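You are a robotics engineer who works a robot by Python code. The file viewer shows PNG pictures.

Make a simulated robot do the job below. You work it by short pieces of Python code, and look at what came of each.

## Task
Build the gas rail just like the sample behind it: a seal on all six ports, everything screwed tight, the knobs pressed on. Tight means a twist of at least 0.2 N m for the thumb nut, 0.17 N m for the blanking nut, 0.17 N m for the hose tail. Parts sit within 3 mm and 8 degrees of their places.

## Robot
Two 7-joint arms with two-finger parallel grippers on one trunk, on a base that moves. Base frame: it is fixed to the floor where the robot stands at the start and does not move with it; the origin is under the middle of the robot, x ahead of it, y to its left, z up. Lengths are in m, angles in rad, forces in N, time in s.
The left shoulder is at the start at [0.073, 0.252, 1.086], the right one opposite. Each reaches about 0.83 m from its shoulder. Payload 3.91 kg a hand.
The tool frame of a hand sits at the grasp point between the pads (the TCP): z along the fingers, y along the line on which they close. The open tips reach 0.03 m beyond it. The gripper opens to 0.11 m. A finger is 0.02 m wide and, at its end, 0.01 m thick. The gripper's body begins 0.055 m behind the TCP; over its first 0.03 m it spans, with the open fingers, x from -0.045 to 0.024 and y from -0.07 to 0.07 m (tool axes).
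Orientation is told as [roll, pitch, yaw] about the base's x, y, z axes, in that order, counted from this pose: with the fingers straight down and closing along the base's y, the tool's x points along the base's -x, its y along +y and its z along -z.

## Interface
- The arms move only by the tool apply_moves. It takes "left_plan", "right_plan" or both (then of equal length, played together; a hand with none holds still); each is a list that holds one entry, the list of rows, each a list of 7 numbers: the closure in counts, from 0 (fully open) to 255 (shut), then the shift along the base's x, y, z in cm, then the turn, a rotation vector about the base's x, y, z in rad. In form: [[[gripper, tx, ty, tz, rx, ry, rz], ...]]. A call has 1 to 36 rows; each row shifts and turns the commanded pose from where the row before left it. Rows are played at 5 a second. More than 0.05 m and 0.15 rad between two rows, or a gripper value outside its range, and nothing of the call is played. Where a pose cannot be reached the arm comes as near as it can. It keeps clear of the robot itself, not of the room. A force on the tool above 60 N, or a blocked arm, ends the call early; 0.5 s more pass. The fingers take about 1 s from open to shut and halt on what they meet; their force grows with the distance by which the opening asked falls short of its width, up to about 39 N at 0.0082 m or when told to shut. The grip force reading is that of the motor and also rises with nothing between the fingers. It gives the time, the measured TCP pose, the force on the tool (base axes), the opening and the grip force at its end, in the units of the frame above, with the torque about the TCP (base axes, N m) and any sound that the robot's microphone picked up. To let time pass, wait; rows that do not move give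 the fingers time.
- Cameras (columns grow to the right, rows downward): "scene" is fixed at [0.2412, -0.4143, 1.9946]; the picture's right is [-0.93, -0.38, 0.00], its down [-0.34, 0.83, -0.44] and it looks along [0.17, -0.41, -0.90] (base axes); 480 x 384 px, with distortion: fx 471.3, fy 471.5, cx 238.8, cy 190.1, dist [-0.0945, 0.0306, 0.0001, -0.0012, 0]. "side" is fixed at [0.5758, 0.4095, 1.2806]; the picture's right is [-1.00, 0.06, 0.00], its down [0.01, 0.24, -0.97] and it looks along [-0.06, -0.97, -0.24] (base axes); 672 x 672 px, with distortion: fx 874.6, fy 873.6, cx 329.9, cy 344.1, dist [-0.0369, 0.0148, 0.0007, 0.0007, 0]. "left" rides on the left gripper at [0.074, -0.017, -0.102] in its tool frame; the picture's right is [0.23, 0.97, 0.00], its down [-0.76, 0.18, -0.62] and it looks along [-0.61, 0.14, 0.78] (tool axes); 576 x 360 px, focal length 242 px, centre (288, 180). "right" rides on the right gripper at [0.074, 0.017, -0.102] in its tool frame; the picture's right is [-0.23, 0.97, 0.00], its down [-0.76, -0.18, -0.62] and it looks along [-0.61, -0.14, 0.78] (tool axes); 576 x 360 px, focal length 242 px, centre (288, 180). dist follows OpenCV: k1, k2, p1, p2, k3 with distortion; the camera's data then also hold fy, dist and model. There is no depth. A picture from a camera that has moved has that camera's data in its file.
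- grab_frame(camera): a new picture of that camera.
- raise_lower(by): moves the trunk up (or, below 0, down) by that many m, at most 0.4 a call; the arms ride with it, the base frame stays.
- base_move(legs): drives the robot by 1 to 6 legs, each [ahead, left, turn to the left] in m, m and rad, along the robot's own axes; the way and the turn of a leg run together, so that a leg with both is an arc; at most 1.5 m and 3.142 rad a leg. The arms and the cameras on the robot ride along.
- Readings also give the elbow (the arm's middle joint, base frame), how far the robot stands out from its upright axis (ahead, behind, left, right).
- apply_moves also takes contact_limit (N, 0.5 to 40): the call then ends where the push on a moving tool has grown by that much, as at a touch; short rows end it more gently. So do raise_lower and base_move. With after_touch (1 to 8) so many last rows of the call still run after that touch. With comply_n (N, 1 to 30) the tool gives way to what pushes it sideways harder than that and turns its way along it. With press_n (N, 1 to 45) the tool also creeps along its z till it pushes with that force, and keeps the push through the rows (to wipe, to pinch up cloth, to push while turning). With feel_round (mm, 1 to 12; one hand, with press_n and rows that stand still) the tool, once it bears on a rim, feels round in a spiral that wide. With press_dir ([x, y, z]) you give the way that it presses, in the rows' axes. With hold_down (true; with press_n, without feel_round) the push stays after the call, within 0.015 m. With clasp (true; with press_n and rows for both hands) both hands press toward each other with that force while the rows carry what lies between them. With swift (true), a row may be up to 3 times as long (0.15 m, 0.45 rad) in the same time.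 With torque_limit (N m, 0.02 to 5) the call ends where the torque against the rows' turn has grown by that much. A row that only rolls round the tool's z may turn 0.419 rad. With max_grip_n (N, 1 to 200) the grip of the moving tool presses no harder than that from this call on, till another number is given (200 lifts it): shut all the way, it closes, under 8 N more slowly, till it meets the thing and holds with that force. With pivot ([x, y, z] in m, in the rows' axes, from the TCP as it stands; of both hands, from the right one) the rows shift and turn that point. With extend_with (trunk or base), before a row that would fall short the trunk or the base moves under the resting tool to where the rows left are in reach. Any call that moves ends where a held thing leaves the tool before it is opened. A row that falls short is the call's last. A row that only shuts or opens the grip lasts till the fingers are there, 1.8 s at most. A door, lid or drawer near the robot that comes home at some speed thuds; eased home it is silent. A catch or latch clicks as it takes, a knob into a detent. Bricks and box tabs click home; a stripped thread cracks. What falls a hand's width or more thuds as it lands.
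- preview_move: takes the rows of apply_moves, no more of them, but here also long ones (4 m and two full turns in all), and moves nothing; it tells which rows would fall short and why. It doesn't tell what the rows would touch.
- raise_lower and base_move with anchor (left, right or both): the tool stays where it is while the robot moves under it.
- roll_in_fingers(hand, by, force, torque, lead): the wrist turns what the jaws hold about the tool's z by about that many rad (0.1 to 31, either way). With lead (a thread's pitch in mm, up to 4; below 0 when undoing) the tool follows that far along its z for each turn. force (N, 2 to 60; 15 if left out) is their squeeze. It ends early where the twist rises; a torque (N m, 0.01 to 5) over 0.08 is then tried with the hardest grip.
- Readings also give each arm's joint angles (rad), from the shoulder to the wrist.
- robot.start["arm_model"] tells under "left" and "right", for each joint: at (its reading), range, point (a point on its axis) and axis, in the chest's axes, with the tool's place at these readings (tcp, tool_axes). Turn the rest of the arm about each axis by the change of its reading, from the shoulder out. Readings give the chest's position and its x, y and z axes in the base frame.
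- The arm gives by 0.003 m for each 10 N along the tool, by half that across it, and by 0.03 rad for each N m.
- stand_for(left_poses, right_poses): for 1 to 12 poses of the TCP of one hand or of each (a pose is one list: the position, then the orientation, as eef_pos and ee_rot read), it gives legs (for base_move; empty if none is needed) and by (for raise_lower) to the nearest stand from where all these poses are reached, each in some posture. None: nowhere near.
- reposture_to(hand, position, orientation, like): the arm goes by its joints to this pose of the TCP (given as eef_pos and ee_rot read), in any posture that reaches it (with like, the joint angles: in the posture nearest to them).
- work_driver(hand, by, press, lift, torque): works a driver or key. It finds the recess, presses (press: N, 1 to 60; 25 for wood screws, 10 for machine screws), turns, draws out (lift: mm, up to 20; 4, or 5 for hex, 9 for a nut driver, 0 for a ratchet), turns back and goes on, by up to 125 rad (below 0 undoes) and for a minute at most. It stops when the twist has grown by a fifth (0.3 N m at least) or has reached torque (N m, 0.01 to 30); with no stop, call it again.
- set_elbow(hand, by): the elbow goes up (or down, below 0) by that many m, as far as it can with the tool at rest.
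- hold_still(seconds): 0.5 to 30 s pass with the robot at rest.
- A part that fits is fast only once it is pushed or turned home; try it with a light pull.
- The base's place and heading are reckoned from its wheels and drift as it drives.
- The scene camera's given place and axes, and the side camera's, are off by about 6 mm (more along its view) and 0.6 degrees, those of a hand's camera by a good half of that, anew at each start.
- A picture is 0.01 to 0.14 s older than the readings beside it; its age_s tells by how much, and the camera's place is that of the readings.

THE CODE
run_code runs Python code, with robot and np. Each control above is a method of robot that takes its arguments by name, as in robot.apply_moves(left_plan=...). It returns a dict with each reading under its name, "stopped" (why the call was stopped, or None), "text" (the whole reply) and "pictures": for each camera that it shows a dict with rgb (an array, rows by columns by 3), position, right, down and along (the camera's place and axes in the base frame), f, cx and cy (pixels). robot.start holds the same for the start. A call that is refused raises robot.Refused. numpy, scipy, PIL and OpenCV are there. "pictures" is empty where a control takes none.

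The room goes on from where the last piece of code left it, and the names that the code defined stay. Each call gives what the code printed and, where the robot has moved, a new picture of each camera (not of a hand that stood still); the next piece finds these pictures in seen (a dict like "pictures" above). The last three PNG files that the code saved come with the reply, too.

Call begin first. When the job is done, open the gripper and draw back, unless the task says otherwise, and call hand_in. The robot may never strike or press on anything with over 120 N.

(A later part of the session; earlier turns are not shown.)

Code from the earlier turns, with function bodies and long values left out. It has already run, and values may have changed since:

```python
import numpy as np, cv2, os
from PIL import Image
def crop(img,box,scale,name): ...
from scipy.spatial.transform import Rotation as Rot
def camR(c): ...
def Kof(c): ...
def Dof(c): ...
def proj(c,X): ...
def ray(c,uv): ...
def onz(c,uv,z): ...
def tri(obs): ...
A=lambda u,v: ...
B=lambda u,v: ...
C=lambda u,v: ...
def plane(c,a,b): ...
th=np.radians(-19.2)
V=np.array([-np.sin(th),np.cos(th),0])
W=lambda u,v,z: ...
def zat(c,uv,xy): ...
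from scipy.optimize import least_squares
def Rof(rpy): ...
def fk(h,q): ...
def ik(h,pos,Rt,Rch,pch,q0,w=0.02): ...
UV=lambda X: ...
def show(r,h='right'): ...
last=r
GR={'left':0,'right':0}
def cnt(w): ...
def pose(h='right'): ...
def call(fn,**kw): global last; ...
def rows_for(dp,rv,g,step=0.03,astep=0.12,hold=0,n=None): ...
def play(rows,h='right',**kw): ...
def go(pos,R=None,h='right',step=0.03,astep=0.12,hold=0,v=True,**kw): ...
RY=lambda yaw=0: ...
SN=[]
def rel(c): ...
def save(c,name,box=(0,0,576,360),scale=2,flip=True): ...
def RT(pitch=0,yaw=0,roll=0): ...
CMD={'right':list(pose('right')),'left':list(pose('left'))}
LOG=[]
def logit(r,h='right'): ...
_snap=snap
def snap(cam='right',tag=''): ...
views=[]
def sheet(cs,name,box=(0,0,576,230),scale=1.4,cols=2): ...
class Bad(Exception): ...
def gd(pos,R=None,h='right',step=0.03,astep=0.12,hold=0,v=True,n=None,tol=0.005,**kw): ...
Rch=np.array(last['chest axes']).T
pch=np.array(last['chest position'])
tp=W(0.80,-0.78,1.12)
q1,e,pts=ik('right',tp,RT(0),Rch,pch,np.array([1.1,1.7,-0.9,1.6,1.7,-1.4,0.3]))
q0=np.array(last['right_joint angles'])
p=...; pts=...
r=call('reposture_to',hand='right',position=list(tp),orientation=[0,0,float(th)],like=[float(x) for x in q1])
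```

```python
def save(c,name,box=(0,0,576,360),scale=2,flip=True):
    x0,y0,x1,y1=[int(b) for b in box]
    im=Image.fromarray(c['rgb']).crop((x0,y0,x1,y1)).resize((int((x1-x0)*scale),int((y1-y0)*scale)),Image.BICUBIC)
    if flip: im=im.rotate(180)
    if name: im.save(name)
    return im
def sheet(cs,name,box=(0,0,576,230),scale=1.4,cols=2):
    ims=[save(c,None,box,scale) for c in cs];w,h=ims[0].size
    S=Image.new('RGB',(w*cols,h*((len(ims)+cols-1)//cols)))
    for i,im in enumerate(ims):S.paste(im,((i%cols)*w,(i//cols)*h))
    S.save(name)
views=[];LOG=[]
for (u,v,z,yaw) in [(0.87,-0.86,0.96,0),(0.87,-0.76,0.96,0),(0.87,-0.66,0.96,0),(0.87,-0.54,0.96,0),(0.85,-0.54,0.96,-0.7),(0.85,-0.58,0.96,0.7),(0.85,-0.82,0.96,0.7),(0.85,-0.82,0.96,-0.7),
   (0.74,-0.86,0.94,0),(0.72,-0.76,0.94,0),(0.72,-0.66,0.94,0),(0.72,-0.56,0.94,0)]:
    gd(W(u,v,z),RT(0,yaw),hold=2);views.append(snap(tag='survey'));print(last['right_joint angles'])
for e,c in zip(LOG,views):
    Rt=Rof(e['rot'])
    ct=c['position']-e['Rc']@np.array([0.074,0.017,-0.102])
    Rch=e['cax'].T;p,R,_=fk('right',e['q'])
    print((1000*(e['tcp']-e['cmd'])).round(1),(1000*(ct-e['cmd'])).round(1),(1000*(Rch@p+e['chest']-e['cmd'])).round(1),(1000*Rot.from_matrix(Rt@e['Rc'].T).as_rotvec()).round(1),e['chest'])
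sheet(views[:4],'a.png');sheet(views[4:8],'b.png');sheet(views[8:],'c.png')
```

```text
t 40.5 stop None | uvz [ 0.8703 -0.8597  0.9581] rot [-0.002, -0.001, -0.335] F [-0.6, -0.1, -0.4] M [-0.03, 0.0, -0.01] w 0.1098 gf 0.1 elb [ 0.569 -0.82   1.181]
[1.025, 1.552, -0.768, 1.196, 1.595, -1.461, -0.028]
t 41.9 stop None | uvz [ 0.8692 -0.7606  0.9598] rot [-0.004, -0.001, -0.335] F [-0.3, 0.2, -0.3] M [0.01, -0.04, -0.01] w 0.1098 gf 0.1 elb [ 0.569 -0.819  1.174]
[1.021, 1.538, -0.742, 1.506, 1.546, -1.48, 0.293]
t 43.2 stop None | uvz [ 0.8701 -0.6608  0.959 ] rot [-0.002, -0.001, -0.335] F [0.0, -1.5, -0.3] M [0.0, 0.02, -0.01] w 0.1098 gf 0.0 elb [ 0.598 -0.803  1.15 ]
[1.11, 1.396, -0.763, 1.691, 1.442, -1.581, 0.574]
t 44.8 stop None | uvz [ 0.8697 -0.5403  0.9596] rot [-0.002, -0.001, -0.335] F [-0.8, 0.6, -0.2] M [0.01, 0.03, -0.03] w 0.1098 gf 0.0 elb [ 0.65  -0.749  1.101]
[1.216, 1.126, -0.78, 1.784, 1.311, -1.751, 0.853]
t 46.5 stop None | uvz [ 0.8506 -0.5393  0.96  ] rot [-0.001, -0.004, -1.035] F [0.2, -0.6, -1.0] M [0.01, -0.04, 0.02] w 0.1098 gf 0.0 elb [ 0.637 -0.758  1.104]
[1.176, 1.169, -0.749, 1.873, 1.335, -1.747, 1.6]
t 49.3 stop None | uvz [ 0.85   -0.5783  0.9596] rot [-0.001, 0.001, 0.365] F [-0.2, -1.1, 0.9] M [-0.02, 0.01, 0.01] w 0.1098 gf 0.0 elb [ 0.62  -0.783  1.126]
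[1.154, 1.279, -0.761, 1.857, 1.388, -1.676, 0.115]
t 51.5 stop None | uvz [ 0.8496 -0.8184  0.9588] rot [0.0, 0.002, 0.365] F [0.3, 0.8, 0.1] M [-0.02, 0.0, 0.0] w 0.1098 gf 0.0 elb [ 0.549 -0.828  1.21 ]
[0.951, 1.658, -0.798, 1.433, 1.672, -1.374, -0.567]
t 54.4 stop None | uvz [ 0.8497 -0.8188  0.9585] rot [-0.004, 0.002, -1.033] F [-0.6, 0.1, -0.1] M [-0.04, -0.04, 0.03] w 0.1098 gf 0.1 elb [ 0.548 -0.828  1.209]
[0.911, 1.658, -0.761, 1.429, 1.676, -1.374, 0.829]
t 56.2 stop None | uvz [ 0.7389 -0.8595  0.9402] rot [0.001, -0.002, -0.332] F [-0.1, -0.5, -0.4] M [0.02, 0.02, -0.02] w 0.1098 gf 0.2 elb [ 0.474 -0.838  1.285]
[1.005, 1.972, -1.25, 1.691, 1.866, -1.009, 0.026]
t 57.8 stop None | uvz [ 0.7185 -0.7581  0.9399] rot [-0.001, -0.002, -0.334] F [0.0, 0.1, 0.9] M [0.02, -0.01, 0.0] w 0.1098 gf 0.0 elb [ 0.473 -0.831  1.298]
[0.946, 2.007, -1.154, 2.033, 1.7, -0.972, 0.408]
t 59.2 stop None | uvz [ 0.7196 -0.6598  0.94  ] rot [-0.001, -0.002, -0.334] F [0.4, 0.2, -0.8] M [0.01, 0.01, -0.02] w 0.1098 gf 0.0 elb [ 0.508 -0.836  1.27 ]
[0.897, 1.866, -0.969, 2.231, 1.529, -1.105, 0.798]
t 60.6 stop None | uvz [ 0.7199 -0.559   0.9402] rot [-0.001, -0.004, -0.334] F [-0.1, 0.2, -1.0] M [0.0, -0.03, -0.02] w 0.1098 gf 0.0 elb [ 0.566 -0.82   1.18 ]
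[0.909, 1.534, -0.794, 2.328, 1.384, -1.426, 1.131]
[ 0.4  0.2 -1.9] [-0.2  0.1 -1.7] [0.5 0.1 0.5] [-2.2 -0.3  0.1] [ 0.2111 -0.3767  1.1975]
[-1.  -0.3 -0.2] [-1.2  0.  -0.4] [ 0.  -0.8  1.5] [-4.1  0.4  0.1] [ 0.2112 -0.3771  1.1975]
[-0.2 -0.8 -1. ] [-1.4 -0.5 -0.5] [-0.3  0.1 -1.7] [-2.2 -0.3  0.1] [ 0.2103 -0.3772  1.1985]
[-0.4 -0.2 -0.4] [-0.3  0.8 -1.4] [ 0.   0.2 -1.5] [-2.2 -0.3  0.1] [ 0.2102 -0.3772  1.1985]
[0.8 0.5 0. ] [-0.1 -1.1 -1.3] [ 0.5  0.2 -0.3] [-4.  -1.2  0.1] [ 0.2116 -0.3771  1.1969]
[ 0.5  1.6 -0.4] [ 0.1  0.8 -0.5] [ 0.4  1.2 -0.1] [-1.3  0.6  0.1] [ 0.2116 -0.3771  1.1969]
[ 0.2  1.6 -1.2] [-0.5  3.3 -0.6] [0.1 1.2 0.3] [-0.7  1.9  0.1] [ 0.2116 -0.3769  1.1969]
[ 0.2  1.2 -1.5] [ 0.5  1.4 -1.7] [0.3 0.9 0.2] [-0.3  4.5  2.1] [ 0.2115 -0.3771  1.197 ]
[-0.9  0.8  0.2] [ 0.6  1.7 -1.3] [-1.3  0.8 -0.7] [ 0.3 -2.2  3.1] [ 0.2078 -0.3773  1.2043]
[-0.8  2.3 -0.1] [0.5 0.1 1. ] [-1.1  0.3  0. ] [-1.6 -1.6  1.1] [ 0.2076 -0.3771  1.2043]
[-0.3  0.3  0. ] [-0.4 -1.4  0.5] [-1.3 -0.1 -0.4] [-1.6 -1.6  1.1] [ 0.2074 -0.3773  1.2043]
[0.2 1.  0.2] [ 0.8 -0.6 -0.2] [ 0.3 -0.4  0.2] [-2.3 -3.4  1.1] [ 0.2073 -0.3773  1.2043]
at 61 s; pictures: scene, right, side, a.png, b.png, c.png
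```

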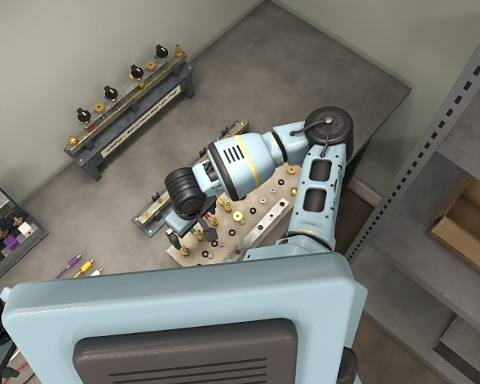

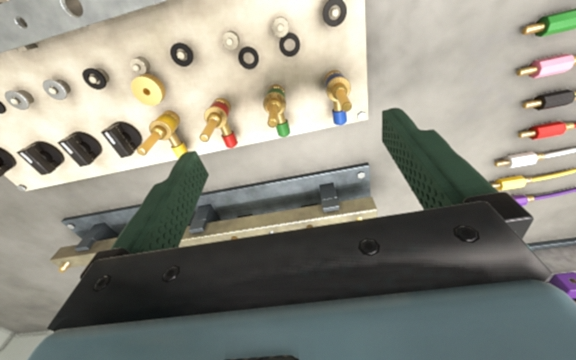

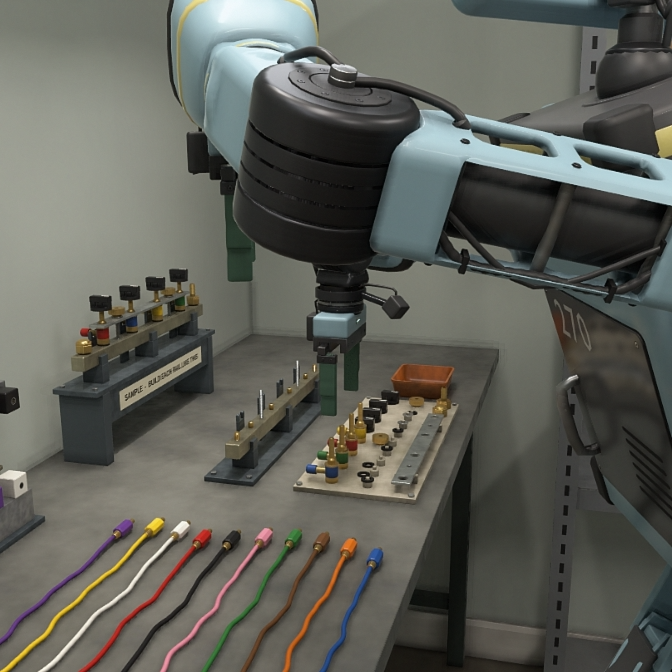

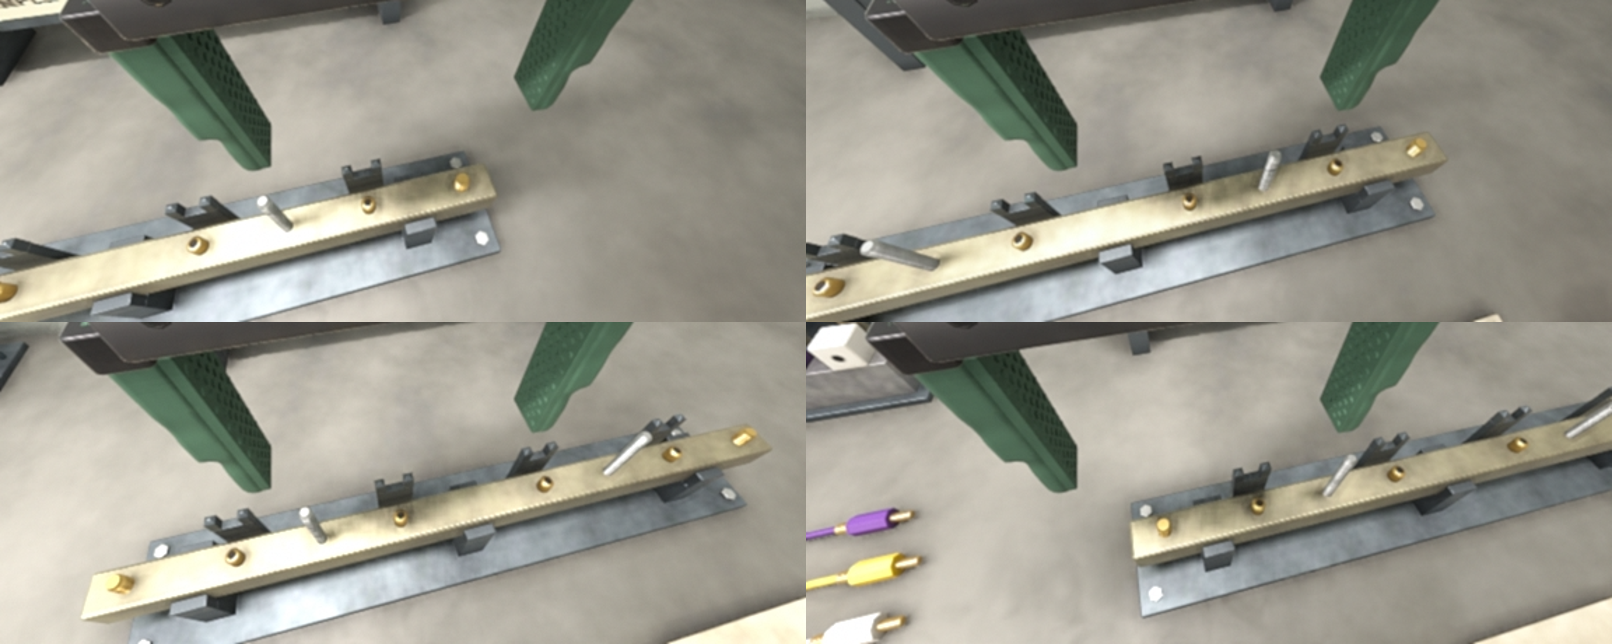

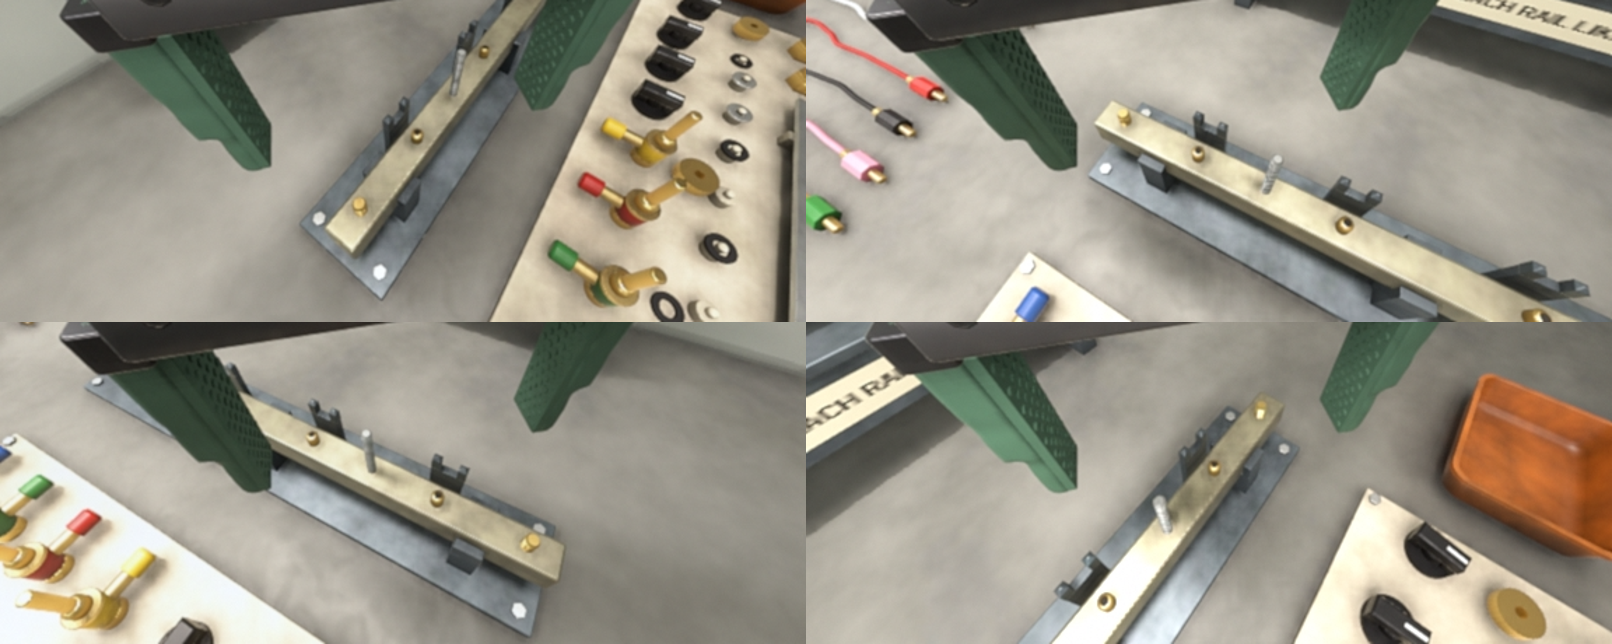

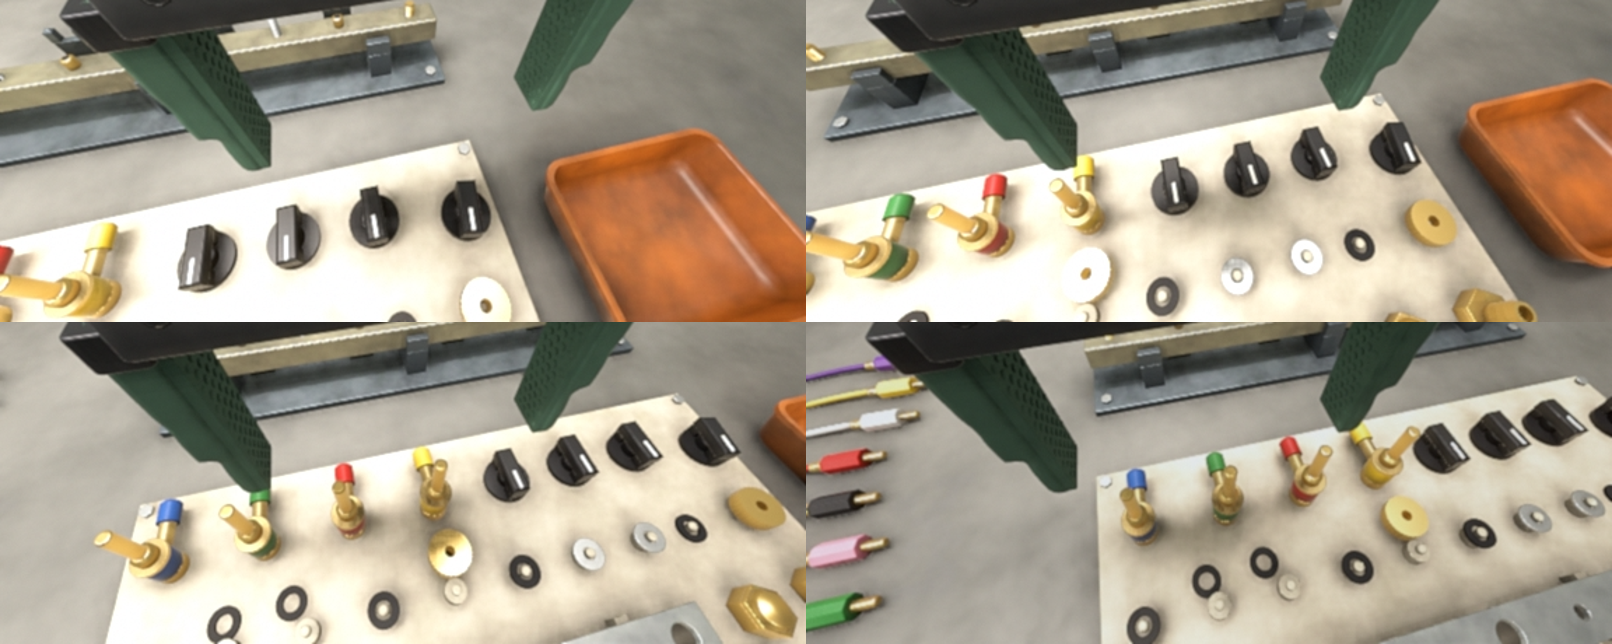

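```python
S14=lambda X,Y:(576-((X%806)+.5)/1.4-.5,230-((Y%322)+.5)/1.4-.5)
ob={0:{'P3':(193,243),'S1':(263,203),'P4':(367,203),'P5':(462,179),'Jfr':(456,161),'Jnr':(482,238)},
1:{'P2':(1019,238),'P3':(1189,200),'S0':(868,246),'S1':(1274,156),'P4':(1337,166),'P5':(1421,144),'P1':(820,286),'Jfr':(1377,136),'Jnr':(1416,203)},
2:{'P0':(115,581),'P1':(232,555),'S0':(305,513),'P2':(401,517),'P3':(546,482),'S1':(645,437),'P4':(676,452),'P5':(749,434),'Jfl':(161,550),'Jnr':(728,494)},
3:{'P0':(1163,523),'P1':(1259,504),'S0':(1351,460),'P2':(1399,472),'P3':(1522,443),'Jfl':(1146,510),'Jnl':(1155,594)},
4:{'P0':(360,203),'P1':(417,134),'S0':(461,53),'P2':(485,49),'Jfl':(319,218),'Jnl':(380,272)},
5:{'P0':(1121,114),'P1':(1198,152),'S0':(1277,159),'P2':(1346,223),'Jnl':(1105,168),'Tfl':(1029,266)},
6:{'P3':(312,436),'S1':(366,434),'P4':(438,496),'P5':(534,540),'Jfr':(539,528),'Jnr':(519,610),'Jnl':(97,381),'Tfl':(10,440)},
7:{'P3':(1105,600),'S1':(1160,500),'P4':(1214,465),'P5':(1261,404),'Jfr':(1230,414),'Jnr':(1284,448),'Tfr':(1374,498)},
8:{'Jnr':(430,70),'Tfr':(464,148)},9:{'Jnl':(841,121),'Tfr':(1378,99)},10:{'Tfl':(146,510),'Tfr':(676,399)},11:{'Tfl':(1105,482),'Tfr':(1580,381),'Jnl':(1105,398)}}
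OB=[(views[i]['i'],k,S14(*p)) for i,d in ob.items() for k,p in d.items()]
LM={}
for k in sorted(set(o[1] for o in OB)):
    X,res=tri([(SN[i],p) for i,kk,p in OB if kk==k]);LM[k]=X;print(k,UV(X),res)
from PIL import ImageDraw
def crops(items,name,half=10,scale=9,cols=8,flip=False):
    n=2*half*scale;S=Image.new('RGB',(n*cols,n*((len(items)+cols-1)//cols)))
    for j,it in enumerate(items):
        c,p,lab=it[:3]
        M=np.array([[1/scale,0,p[0]-half+.5/scale],[0,1/scale,p[1]-half+.5/scale]])
        im=Image.fromarray(cv2.warpAffine(c['rgb'],M,(n,n),flags=cv2.INTER_CUBIC|cv2.WARP_INVERSE_MAP))
        d=ImageDraw.Draw(im)
        if len(it)>3:
            for poly in it[3]:
                q=(np.atleast_2d(poly)-np.array(p)+half)*scale-.5
                for x,y in q: d.ellipse([x-1,y-1,x+1,y+1],fill=(255,0,255))
        else:
            d.line([n/2-4,n/2,n/2+4,n/2],fill=(255,0,255));d.line([n/2,n/2-4,n/2,n/2+4],fill=(255,0,255))
        if flip: im=im.rotate(180)
        ImageDraw.Draw(im).text((3,3),lab,fill=(255,0,0))
        S.paste(im,((j%cols)*n,(j//cols)*n))
    S.save(name)
crops([(SN[i],p,f'{i} {k}') for i,k,p in OB if k[0] in 'PS'],'a.png')
crops([(SN[i],p,f'{i} {k}') for i,k,p in OB if k[0] in 'JT'],'b.png')
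```

```text
Jfl [ 0.8895 -0.4988  0.8146] [0.06, 0.19, 0.25]
Jfr [ 0.89   -0.9062  0.8142] [1.6, 0.51, 1.36, 0.24]
Jnl [ 0.8359 -0.499   0.8152] [1.12, 0.18, 0.64, 1.1, 1.6, 0.33]
Jnr [ 0.8354 -0.9054  0.8144] [1.71, 0.4, 0.34, 0.54, 0.61, 0.71]
P0 [ 0.8577 -0.5129  0.8723] [0.66, 0.64, 0.39, 0.4]
P1 [ 0.8576 -0.5674  0.8692] [0.67, 0.13, 0.43, 0.39, 1.2]
P2 [ 0.8577 -0.6575  0.8684] [0.46, 1.03, 0.94, 0.23, 1.26]
P3 [ 0.8573 -0.7471  0.8683] [0.95, 0.4, 0.59, 0.71, 0.52, 0.5]
P4 [ 0.857  -0.8369  0.869 ] [1.13, 0.86, 0.77, 0.31, 1.13]
P5 [ 0.8573 -0.8921  0.871 ] [0.69, 0.56, 0.56, 0.4, 0.77]
S0 [ 0.8576 -0.6124  0.9044] [0.47, 0.64, 0.97, 0.49, 1.2]
S1 [ 0.857  -0.7921  0.9041] [1.24, 0.6, 0.48, 0.76, 0.41]
Tfl [ 0.7617 -0.4955  0.8145] [1.11, 0.77, 0.92, 1.09]
Tfr [ 0.7618 -0.9091  0.8145] [1.07, 0.61, 2.14, 0.5, 1.15]
at 61 s; pictures: a.png, b.png
```

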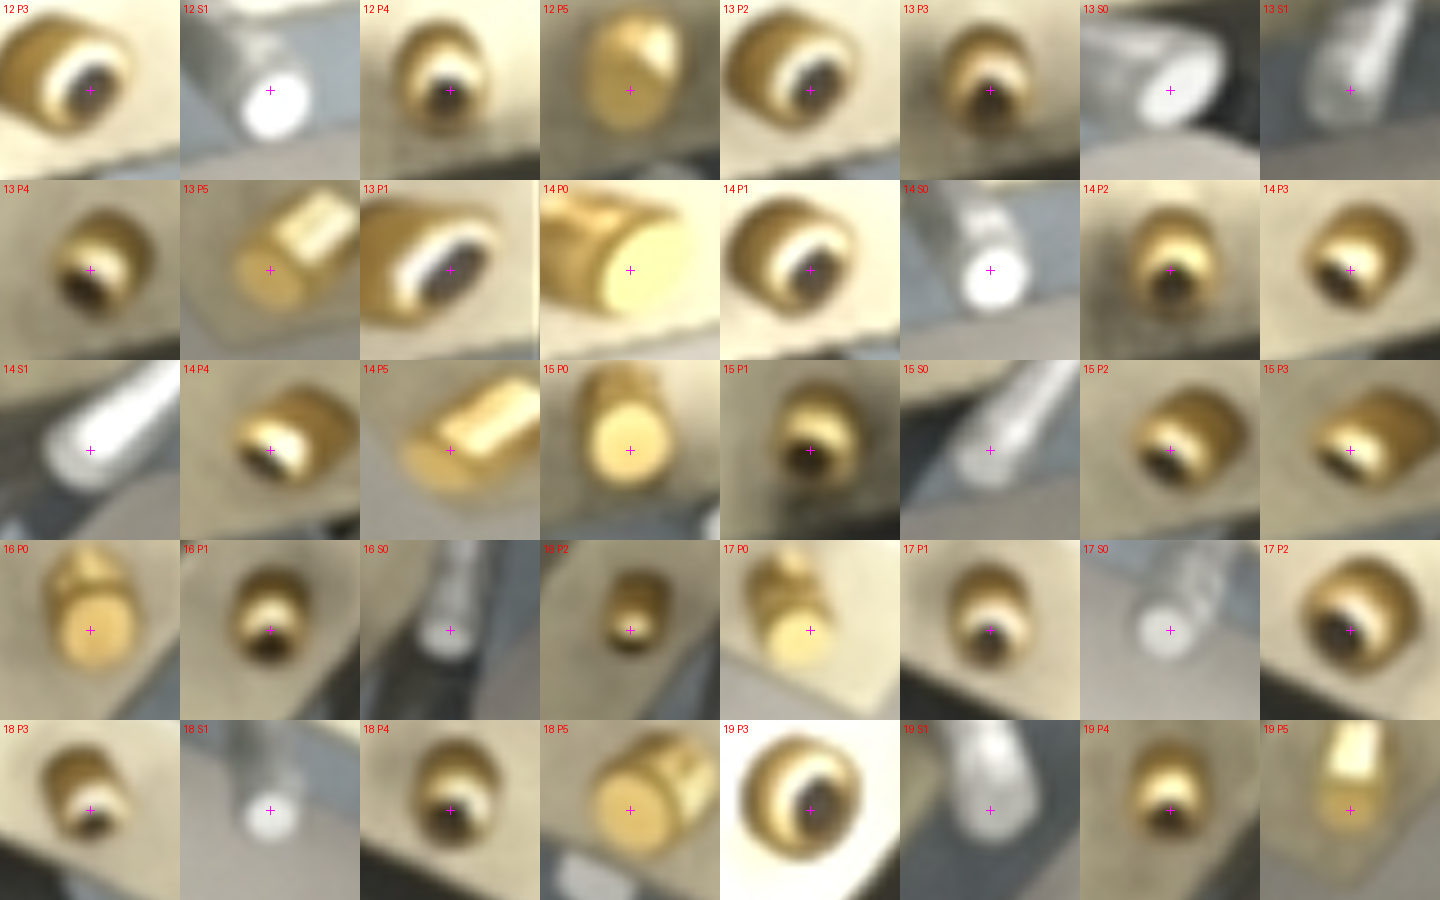

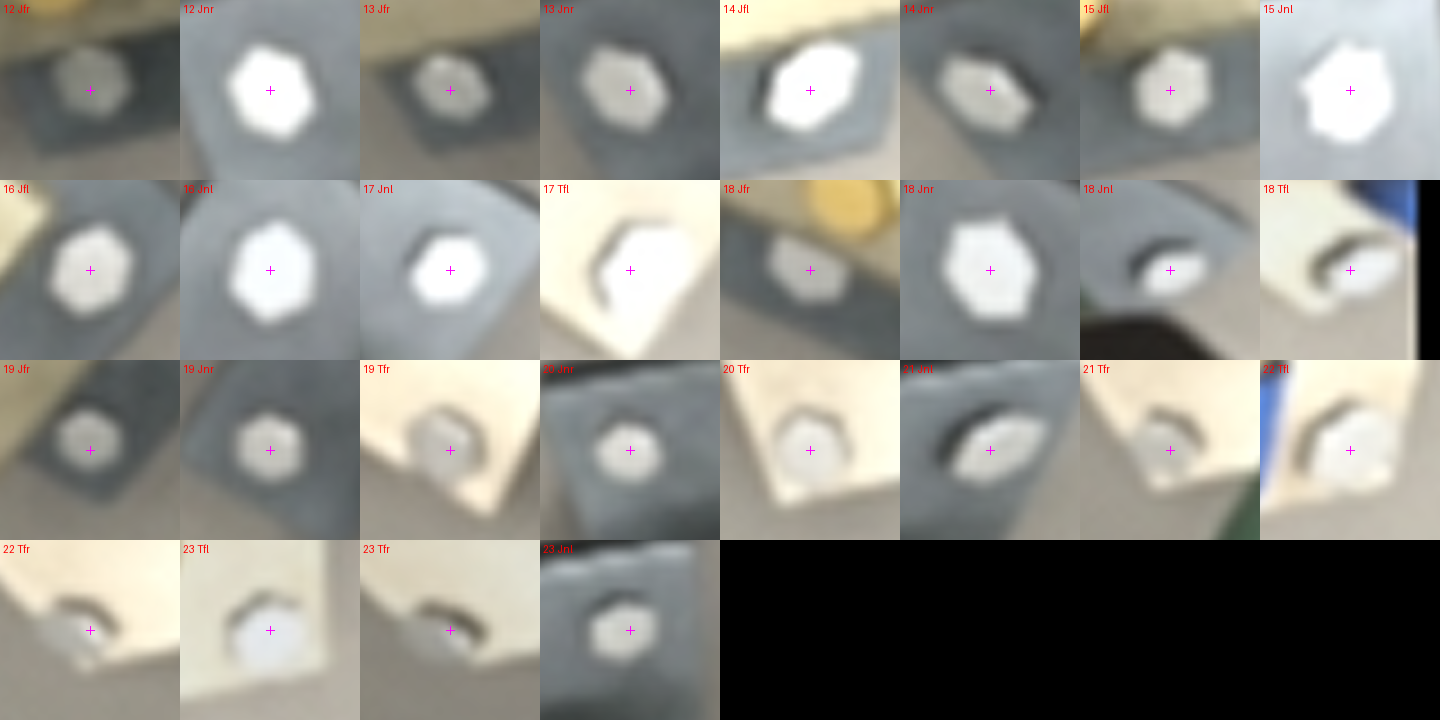

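```python
offA=[(1,2),(6,16),(-4,10),(-3,2),(2,2),(-1,15),(11,-2),(-10,11),(-7,19),(3,7),(2,2),(18,-2),(2,6),(4,8),(3,16),(-14,14),(-10,15),(-10,14),(-8,15),(-1,-8),(-1,11),(-6,13),(-7,17),(-10,16),(7,0),(0,15),(-2,8),(-3,13),(-12,10),(-2,16),(-5,3),(-8,8),(3,15),(1,8),(-2,10),(2,6),(8,0),(3,2),(-1,12),(-4,2)]
offB=[(2,-10),(2,2),(2,-2),(-5,-1),(3,-4),(-5,4),(3,-2),(-2,3),(2,1),(3,2),(-1,1),None,None,(0,-1),(4,4),(12,2),(-1,-11),(-1,-2),(-7,-1),(-1,3),(-1,2),(9,-2),(-7,-1),(3,2),(-14,4),(-1,8),(-10,9),(-6,2)]
OA=[o for o in OB if o[1][0] in 'PS'];OJ=[o for o in OB if o[1][0] in 'JT']
OB2=[(i,k,np.array(p)+np.array(d)/9) for (i,k,p),d in list(zip(OA,offA))+list(zip(OJ,offB)) if d is not None]
Rn=np.mean([camR(c)@c['Rc'] for c in views],0);u_,_,vt=np.linalg.svd(Rn);Rn=u_@vt   # tool->cam
tn=np.array([0.074,0.017,-0.102])
def basepose(c,mode):
    Rm=Rof(c['rot']);Rcam=camR(c).T@Rn
    pcam=c['position']-Rcam@tn
    if mode=='cmd':return c['cmd'],c['Rc']
    if mode=='tcp':return c['tcp'],Rm
    if mode=='cam':return pcam,Rcam
    Rr=Rot.from_matrix([Rm,Rcam,c['Rc']]).mean().as_matrix()
    return (c['cmd']+c['tcp']+pcam)/3,Rr
def BA(OBS,mode,sp=0.0005,sr=0.002,spx=0.25,freef=True,verbose=True):
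    ids=sorted(set(o[0] for o in OBS));ks=sorted(set(o[1] for o in OBS))
    bp={i:basepose(SN[i],mode) for i in ids}
    X0=np.array([LM[k] for k in ks])
    oi=np.array([ids.index(o[0]) for o in OBS]);ok=np.array([ks.index(o[1]) for o in OBS]);uv=np.array([o[2] for o in OBS])
    bP=np.array([bp[i][0] for i in ids]);bR=np.array([bp[i][1] for i in ids])
    n=len(ids)
    def un(x): return x[:3],x[3:6],x[6],x[7:7+6*n].reshape(n,6),X0+x[7+6*n:].reshape(-1,3)
    def f(x):
        dt,dr,df,dv,X=un(x)
        Rv=Rot.from_rotvec(dv[:,3:]).as_matrix()@bR;Pv=bP+dv[:,:3]
        Y=np.einsum('nji,nj->ni',Rv[oi],X[ok]-Pv[oi])-(tn+dt)
        Y=Y@(Rot.from_rotvec(dr).as_matrix()@Rn).T
        q=Y[:,:2]/Y[:,2:]*242*(1+df)+[287.5,179.5]
        return np.r_[((q-uv)/spx).ravel(),dt/0.003,dr/0.006,df/(0.005 if freef else 1e-5),(dv[:,:3]/sp).ravel(),(dv[:,3:]/sr).ravel()]
    o=least_squares(f,np.zeros(7+6*n+3*len(ks)),x_scale=1e-3,loss='soft_l1',f_scale=2)
    dt,dr,df,dv,X=un(o.x);sdv=np.sqrt(np.diag(np.linalg.inv(o.jac.T@o.jac)))
    if verbose:
        print(mode,'cost',round(o.cost,1),'px rms',(o.fun[:2*len(OBS)].std()*spx).round(3),'dt',dt*1000,'+-',sdv[:3]*1000,'dr',dr*1000,'df',round(df,4),'dev',dv.std(0)*1000)
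    return dict(dt=dt,dr=dr,df=df,dv=dv,X=dict(zip(ks,X)),ids=ids,bP=bP,bR=bR)
for m in ('cmd','tcp','cam','avg'): b=BA(OB2,m)
for k,X in b['X'].items(): print(k,UV(X))
print((b['dv']*1000).round(1))
```

```text
cmd cost 30.2 px rms 0.126 dt [-1.1275  1.1706  0.1251] +- [0.7006 0.5651 3.0006] dr [-1.6936  2.0977  1.0535] df -0.0011 dev [0.3425 0.5272 0.3889 0.7387 0.9016 0.7256]
tcp cost 26.1 px rms 0.122 dt [-0.7283  1.2489  0.1695] +- [0.6662 0.5542 3.0002] dr [-4.4876  3.3295 -3.246 ] df 0.0019 dev [0.4122 0.3015 0.2606 0.9909 0.7534 0.7674]
cam cost 33.0 px rms 0.125 dt [-0.7395  0.7246  0.1938] +- [0.6771 0.5751 3.0006] dr [-2.2309  3.8459  0.1539] df -0.0004 dev [0.3201 0.5868 0.3889 1.3824 0.7892 0.7499]
avg cost 22.0 px rms 0.121 dt [-0.8335  1.0301  0.0924] +- [0.6572 0.5535 2.9996] dr [-2.7961  3.0377 -0.6115] df 0.0001 dev [0.2796 0.2414 0.2906 0.7838 0.7181 0.5701]
Jfl [ 0.8908 -0.4979  0.8145]
Jfr [ 0.8904 -0.9059  0.8141]
Jnl [ 0.8369 -0.4979  0.8147]
Jnr [ 0.8363 -0.9054  0.8148]
P0 [ 0.8589 -0.5119  0.8728]
P1 [ 0.8591 -0.567   0.8706]
P2 [ 0.859  -0.6571  0.8706]
P3 [ 0.8588 -0.747   0.8709]
P4 [ 0.8585 -0.8369  0.8711]
P5 [ 0.8584 -0.8915  0.8726]
S0 [ 0.8587 -0.6119  0.9059]
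S1 [ 0.8585 -0.7919  0.9057]
Tfl [ 0.7621 -0.4938  0.8142]
Tfr [ 0.7617 -0.9094  0.8145]
[[ 0.2  0.3  0.2  0.7 -0.6 -0.1]
 [ 0.3 -0.6  0.7 -0.  -0.1 -1. ]
 [-0.1 -0.2 -0.2 -0.5 -0.6 -0.6]
 [ 0.3 -0.1  0.  -1.1 -0.2  0.1]
 [-0.3 -0.1  0.1  0.1  0.   0.2]
 [-0.4  0.1  0.2 -0.9  1.2  1. ]
 [ 0.2 -0.3 -0.   1.1 -0.5  0.5]
 [ 0.   0.1 -0.1 -1.4  1.4 -0. ]
 [ 0.   0.2 -0.2  0.6  0.2 -0. ]
 [-0.   0.2 -0.3  1.   0.1 -0.1]
 [-0.6  0.2 -0.5  0.5  1.4  0.6]
 [ 0.3 -0.   0.1  0.  -0.4 -0.8]]
at 61 s; pictures: none, as the robot has not moved
```

```python
CAL=dict(t=tn+b['dt'],R=Rot.from_rotvec(b['dr']).as_matrix()@Rn,f=242*(1+b['df']))
LM.update(b['X'])
def camat(P_,R_,rgb=None):
    Rc_=CAL['R']@R_.T
    return dict(position=P_+R_@CAL['t'],right=Rc_[0],down=Rc_[1],along=Rc_[2],f=CAL['f'],cx=287.5,cy=179.5,rgb=rgb,P=P_,R=R_)
def cal(c):
    P_,R_=basepose(c,'avg');d=camat(P_,R_,c['rgb']);d['i']=c['i'];return d
TC=lambda rgb=None:camat(np.zeros(3),np.eye(3),rgb)
def grip(w,h='right',n=1,**kw):
    GR[h]=cnt(w);r=play([[GR[h],0,0,0,0,0,0]]*n,h,**kw);logit(r,h);show(r,h);return r
gd(W(0.80,-0.44,0.96),RT(0))
items=[];FP=[]
for w in (0.11,0.05,0.02,0.0):
    r=grip(w,n=2);c=snap(tag='fingers');FP.append(c);ww=r['right_grip_width'];c['w']=ww;t=TC(c['rgb'])
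    for sg in (-1,1):
        pts=[[x,sg*ww/2,z] for x in (-.01,.01) for z in np.linspace(0.0,0.03,16)]+[[x,sg*ww/2,.03] for x in np.linspace(-.01,.01,11)]+[[.01,sg*(ww/2+y),.03] for y in np.linspace(0,.01,6)]
        items.append((t,proj(t,[0,sg*ww/2,0.022]),f'{ww}',[proj(t,pts)]))
crops(items,'a.png',half=32,scale=6,cols=4,flip=True)
```

```text
t 62.0 stop None | uvz [ 0.7986 -0.4397  0.9609] rot [-0.001, 0.0, -0.334] F [0.1, -0.2, 0.0] M [0.04, -0.02, 0.01] w 0.1098 gf 0.0 elb [ 0.668 -0.712  1.081]
t 62.5 stop None | uvz [ 0.7989 -0.4393  0.961 ] rot [0.001, -0.002, -0.334] F [0.3, 0.0, -0.3] M [-0.01, 0.01, -0.01] w 0.1098 gf 0.0 elb [ 0.672 -0.709  1.081]
t 63.7 stop None | uvz [ 0.8004 -0.4396  0.9589] rot [0.001, -0.002, -0.334] F [0.1, 0.1, -0.5] M [-0.03, 0.02, 0.02] w 0.0499 gf 0.1 elb [ 0.67  -0.709  1.08 ]
t 64.7 stop None | uvz [ 0.8004 -0.4396  0.9589] rot [0.001, -0.002, -0.334] F [-0.4, -0.3, -0.8] M [0.02, 0.0, -0.02] w 0.02 gf 0.1 elb [ 0.67  -0.709  1.08 ]
t 65.5 stop None | uvz [ 0.8004 -0.4396  0.9589] rot [0.001, -0.002, -0.334] F [0.3, -0.2, -0.4] M [-0.02, -0.03, 0.0] w 0.0001 gf 30.3 elb [ 0.67  -0.709  1.08 ]
at 66 s; pictures: scene, right, side, a.png
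```

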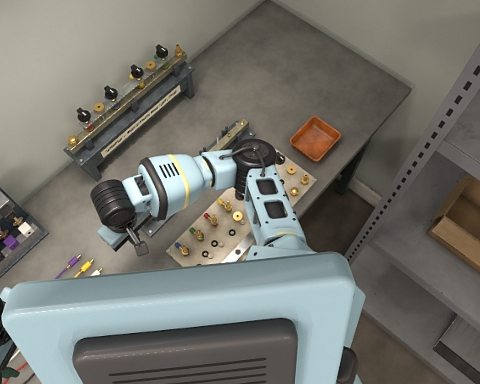

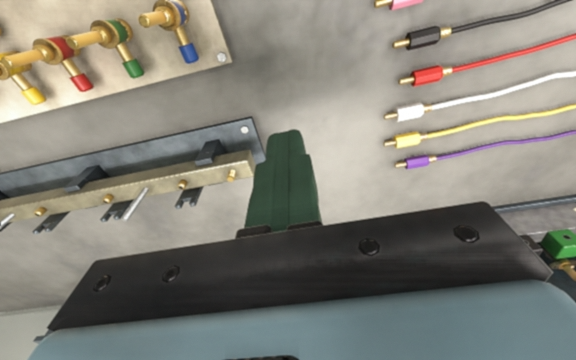

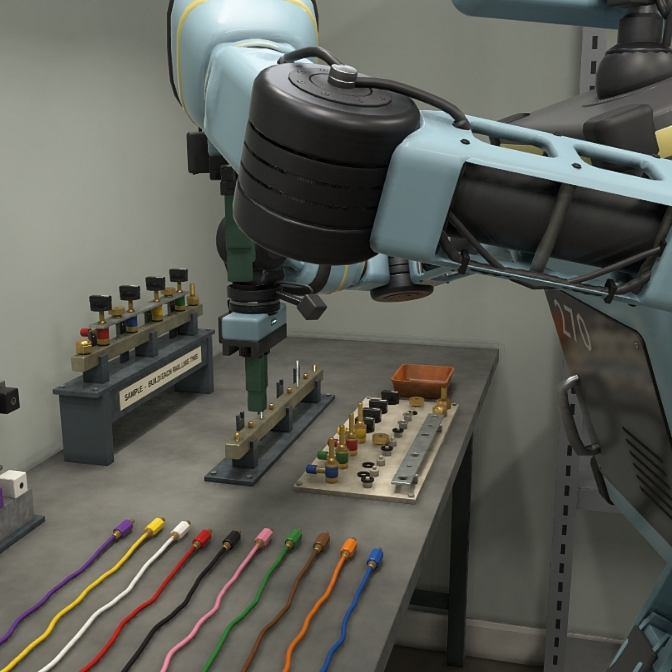

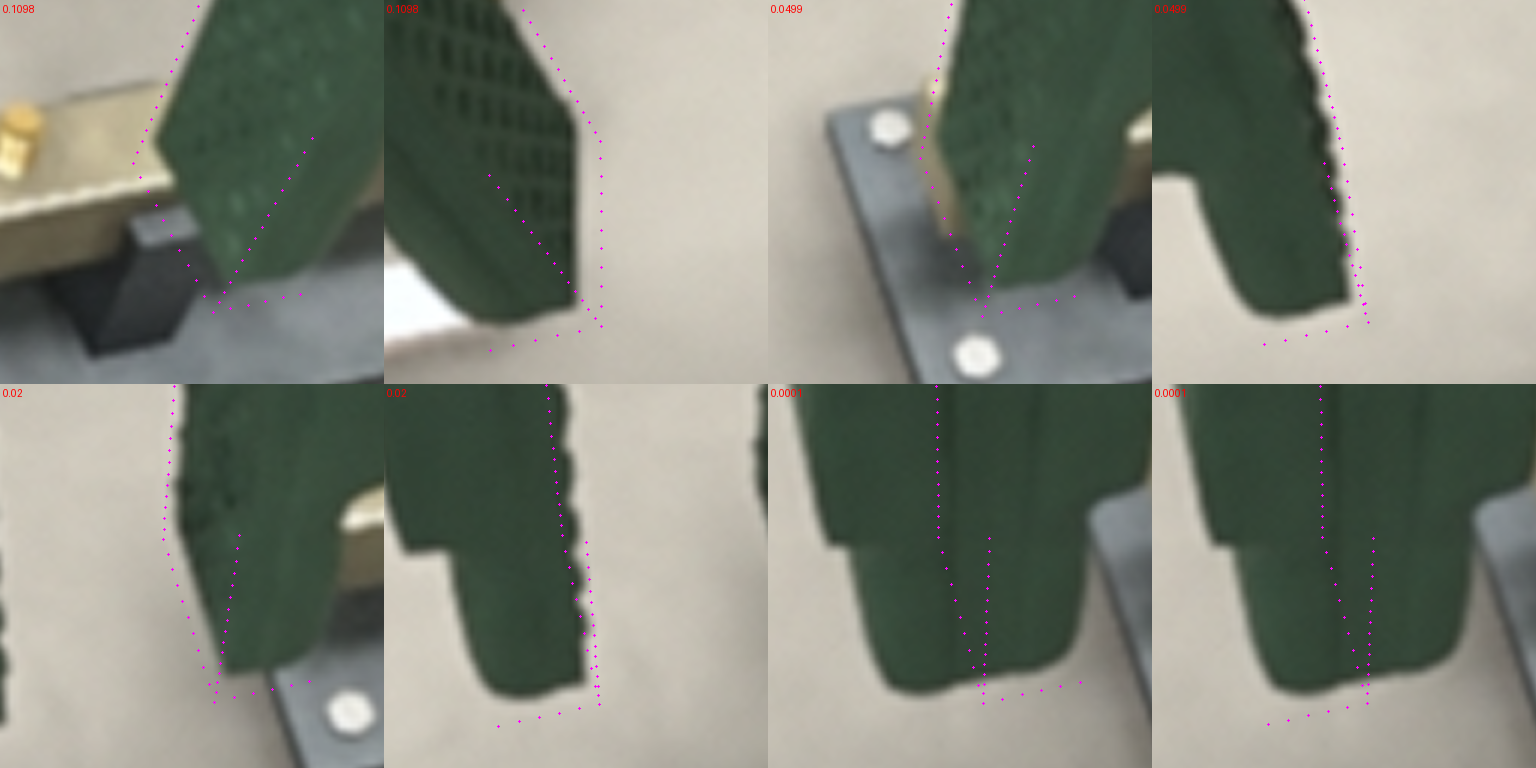

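```python
fo=[(0,-1,-1,155,141),(0,-1,1,222,289),(0,1,-1,192,118),(0,1,1,192,304),(1,-1,-1,170,133),(1,-1,1,224,287),(1,1,1,199,300),(2,-1,1,226,291),(2,1,1,201,299)]
FO=[]
for k,sg,sx,X,Y in fo:
    ww=FP[k]['w'];p=proj(TC(),[0,sg*ww/2,0.022]);FO.append((ww,sg,sx,p-(np.array([X,Y])+.5-192)/6))
def ff(x):
    t=TC();t['position']=t['position']+x[:3]
    return np.concatenate([proj(t,[sx*x[3],sg*(ww/2+x[4]),0.03])-p for ww,sg,sx,p in FO])
o=least_squares(ff,[0,0,0,0.01,0],x_scale=1e-3);print(o.x*1000,o.fun.round(2))
# touch the bench with shut fingers
gd(W(0.80,-0.44,0.85),RT(0),hold=2)
r=gd(W(0.80,-0.44,0.825),RT(0),step=0.0012,contact_limit=3);print(r['text'])
r=call('hold_still',seconds=0.6);show(r);print(r.get('right_mean force'))
c=snap(tag='touch');save(c,'a.png',(200,60,380,200),6)
```

```text
[0.6225 0.0335 3.4734 9.7353 1.1764] [ 1.02  0.33 -1.19  0.69 -0.36 -0.85 -0.14 -0.08  0.84 -0.19 -0.48 -0.22  0.21  0.02  0.06  0.14  0.17  0.21]
t 66.8 stop None | uvz [ 0.7997 -0.4376  0.8511] rot [-0.001, -0.002, -0.332] F [-0.2, -0.5, -0.5] M [-0.01, 0.01, -0.01] w 0.0001 gf 29.8 elb [ 0.648 -0.707  1.041]
t 71.2 stop stopped in row 20 (right hand): the force on the tool changed by as much as was asked; the commanded pose now lies on the row's line, as far along as the tool got | uvz [ 0.8006 -0.4388  0.8301] rot [0.001, -0.002, -0.334] F [0.2, -0.2, 0.0] M [0.0, 0.0, 0.04] w 0.0001 gf 30.0 elb [ 0.648 -0.708  1.04 ]
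clock: 71.2
left_eef_pos: [0.6141, -0.3945, 1.1863]
left_ee_rot: [0.001, 0.005, 0.001]
left_force: [-0.4, 0.9, 0.5]
left_moment: [-0.02, 0.02, -0.01]
left_grip_width: 0.1098
left_grip_force: 0.0
left_joint angles: [2.08, 0.119, -1.229, 1.524, -1.412, 1.936, -1.677]
left_elbow: [0.5541, -0.1151, 1.2605]
right_eef_pos: [0.6118, -0.6777, 0.8301]
right_ee_rot: [0.001, -0.002, -0.334]
right_force: [0.2, -0.2, 0.0]
right_moment: [0.0, 0.0, 0.04]
right_grip_width: 0.0001
right_grip_force: 30.0
right_joint angles: [1.031, 0.929, -0.981, 1.883, 1.056, -1.559, 1.14]
right_elbow: [0.3796, -0.8815, 1.0397]
right joints allow a turn about the tool's z of: [2.269, -4.189]
trunk travel left (down, up): [-0.455, 0.059]
robot x, y, heading: [0.1845, -0.3754, -0.002]
stands out: [0.481, 0.28, 0.331, 0.582]
chest position: [0.2074, -0.3772, 1.2046]
chest axes: [[0.9407, 0.0006, -0.3393], [-0.0007, 1.0, 0.0], [0.3393, 0.0002, 0.9407]]
stopped in row 20 (right hand): the force on the tool changed by as much as was asked; the commanded pose now lies on the row's line, as far along as the tool got
t 71.8 stop None | uvz [ 0.8008 -0.4389  0.8301] rot [0.001, -0.002, -0.334] F [-0.3, 0.2, -0.6] M [0.02, 0.01, -0.01] w 0.0001 gf 29.9 elb [ 0.648 -0.708  1.04 ]
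[-0.03, -0.45, 0.1]
at 72 s; pictures: scene, right, side, a.png
```

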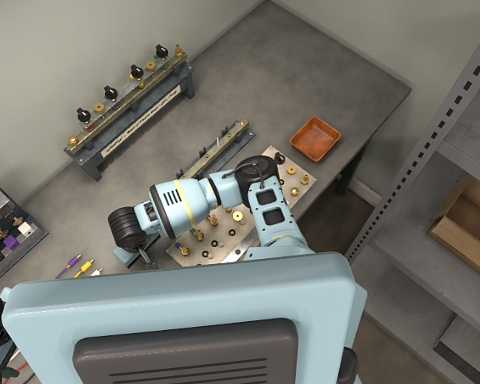

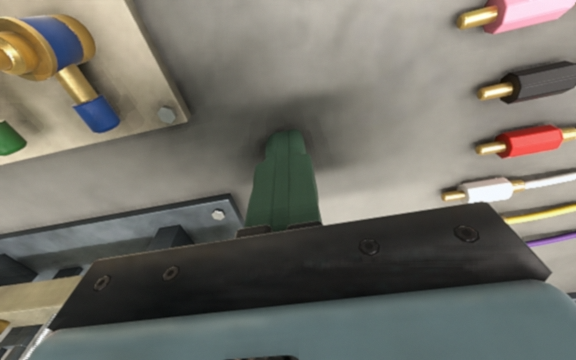

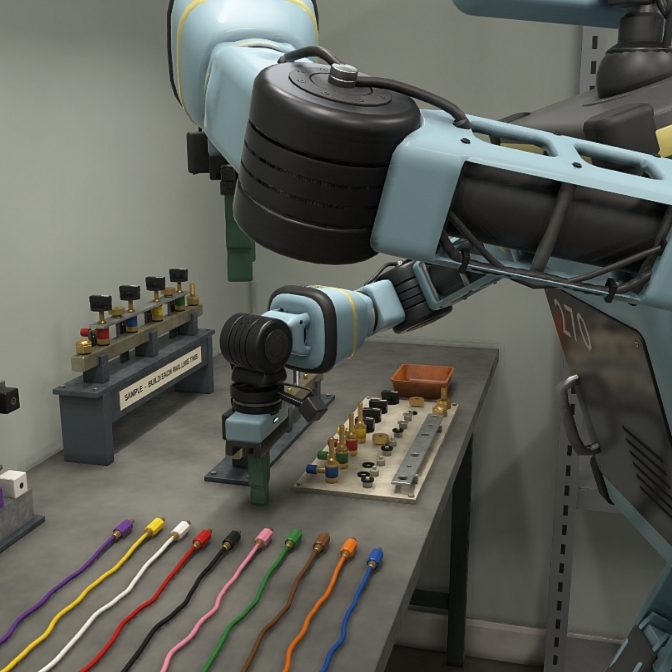

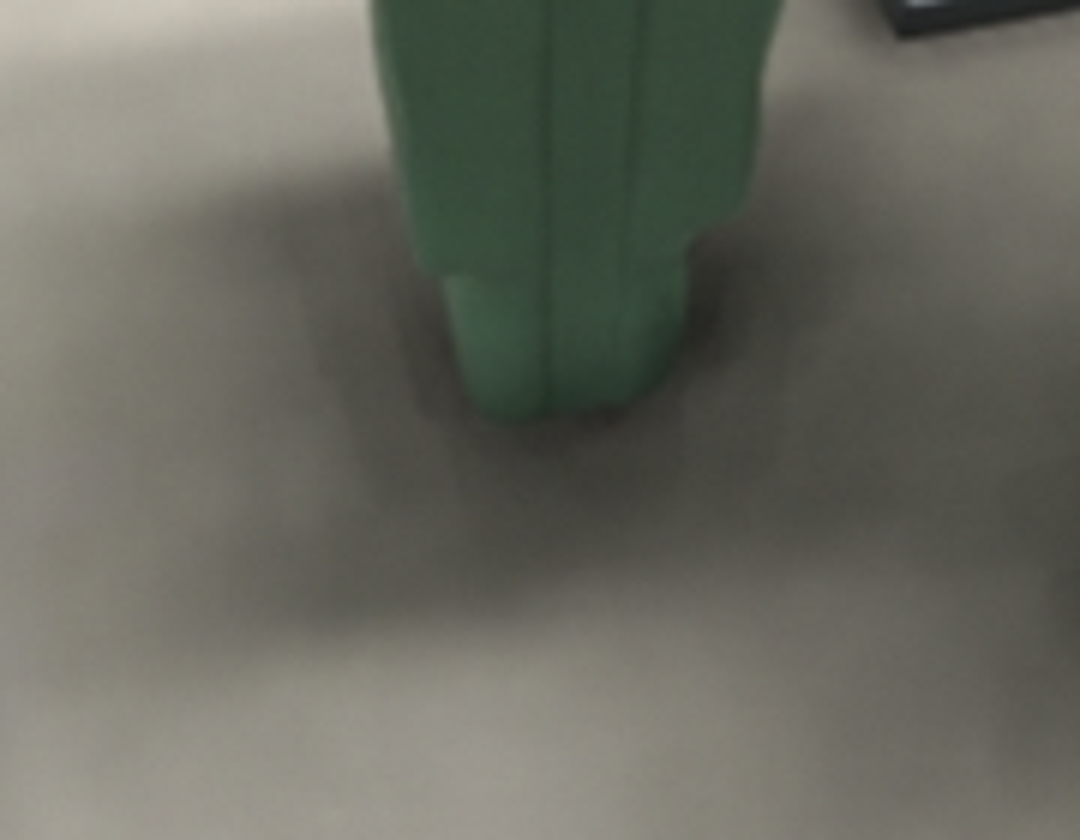

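```python
tn=np.array([0.074,0.017,-0.102]);tn_true0=tn+np.array([0,0,0.0035])
CAL['t']=CAL['t']+np.array([0.0003,0,0.0034])
CMD['right'][0]=W(0.8003,-0.4390,0.8301)
gd(W(0.80,-0.44,0.94),RT(0));grip(0.11)
v2=[]
for (u,v,z,yaw) in [(0.69,-0.54,0.93,0),(0.66,-0.58,0.92,0),(0.66,-0.67,0.92,0),(0.66,-0.76,0.92,0),(0.66,-0.85,0.92,0),(0.70,-0.88,0.92,0),(0.78,-0.84,0.93,0),(0.78,-0.60,0.93,0)]:
    gd(W(u,v,z),RT(0,yaw),hold=2);v2.append(snap(tag='survey'));print(v2[-1]['i'],last['right_joint angles'])
sheet(v2[:4],'a.png');sheet(v2[4:8],'b.png')
```

```text
t 73.0 stop None | uvz [ 0.799  -0.4393  0.9405] rot [0.001, -0.002, -0.334] F [0.7, 0.5, 0.6] M [-0.03, 0.02, 0.0] w 0.0001 gf 30.3 elb [ 0.66  -0.712  1.073]
t 74.4 stop None | uvz [ 0.7993 -0.4394  0.9402] rot [-0.001, -0.002, -0.334] F [-0.1, 0.8, 0.2] M [0.01, 0.02, 0.0] w 0.1098 gf 0.0 elb [ 0.66  -0.712  1.073]
t 76.0 stop None | uvz [ 0.6906 -0.5405  0.9311] rot [-0.001, -0.002, -0.334] F [0.2, 0.8, 0.7] M [-0.03, 0.05, -0.01] w 0.1098 gf 0.1 elb [ 0.568 -0.82   1.17 ]
29 [0.86, 1.511, -0.803, 2.433, 1.314, -1.426, 1.253]
t 76.9 stop None | uvz [ 0.6588 -0.5824  0.9197] rot [-0.001, -0.002, -0.334] F [0.4, -0.1, -0.7] M [-0.01, -0.01, -0.01] w 0.1098 gf 0.2 elb [ 0.534 -0.833  1.236]
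30 [0.775, 1.752, -0.899, 2.498, 1.29, -1.164, 1.206]
t 78.2 stop None | uvz [ 0.6586 -0.6716  0.9209] rot [0.001, -0.002, -0.334] F [0.6, 0.1, -0.1] M [-0.01, 0.01, 0.03] w 0.1098 gf 0.0 elb [ 0.481 -0.828  1.31 ]
31 [0.81, 2.026, -1.108, 2.379, 1.433, -0.869, 0.853]
t 79.7 stop None | uvz [ 0.6589 -0.7605  0.9204] rot [0.001, -0.002, -0.332] F [-0.6, 0.3, -0.6] M [-0.01, -0.01, 0.0] w 0.1098 gf 0.1 elb [ 0.46  -0.82   1.337]
32 [0.827, 2.14, -1.269, 2.185, 1.658, -0.726, 0.433]
t 80.9 stop None | uvz [ 0.659  -0.8504  0.9217] rot [0.001, 0.0, -0.332] F [-1.1, -0.4, 0.1] M [0.0, -0.01, 0.0] w 0.1098 gf 0.1 elb [ 0.442 -0.826  1.33 ]
33 [0.929, 2.138, -1.424, 1.92, 1.885, -0.75, 0.019]
t 82.1 stop None | uvz [ 0.6986 -0.881   0.9227] rot [0.001, 0.0, -0.334] F [0.3, -0.5, 0.4] M [-0.02, 0.0, -0.01] w 0.1098 gf 0.0 elb [ 0.463 -0.833  1.303]
34 [0.944, 2.035, -1.365, 1.719, 1.944, -0.857, -0.075]
t 83.4 stop None | uvz [ 0.7786 -0.8408  0.9308] rot [-0.001, 0.0, -0.334] F [-0.4, 0.2, -0.2] M [0.02, 0.01, -0.02] w 0.1098 gf 0.0 elb [ 0.503 -0.835  1.264]
35 [0.892, 1.857, -1.084, 1.611, 1.826, -1.059, 0.093]
t 85.7 stop None | uvz [ 0.7798 -0.5994  0.9289] rot [-0.001, -0.002, -0.334] F [-0.5, 0.3, 0.0] M [-0.01, 0.03, 0.01] w 0.1098 gf 0.0 elb [ 0.569 -0.819  1.172]
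36 [0.888, 1.506, -0.763, 2.082, 1.412, -1.41, 0.901]
at 86 s; pictures: scene, right, side, a.png, b.png
```

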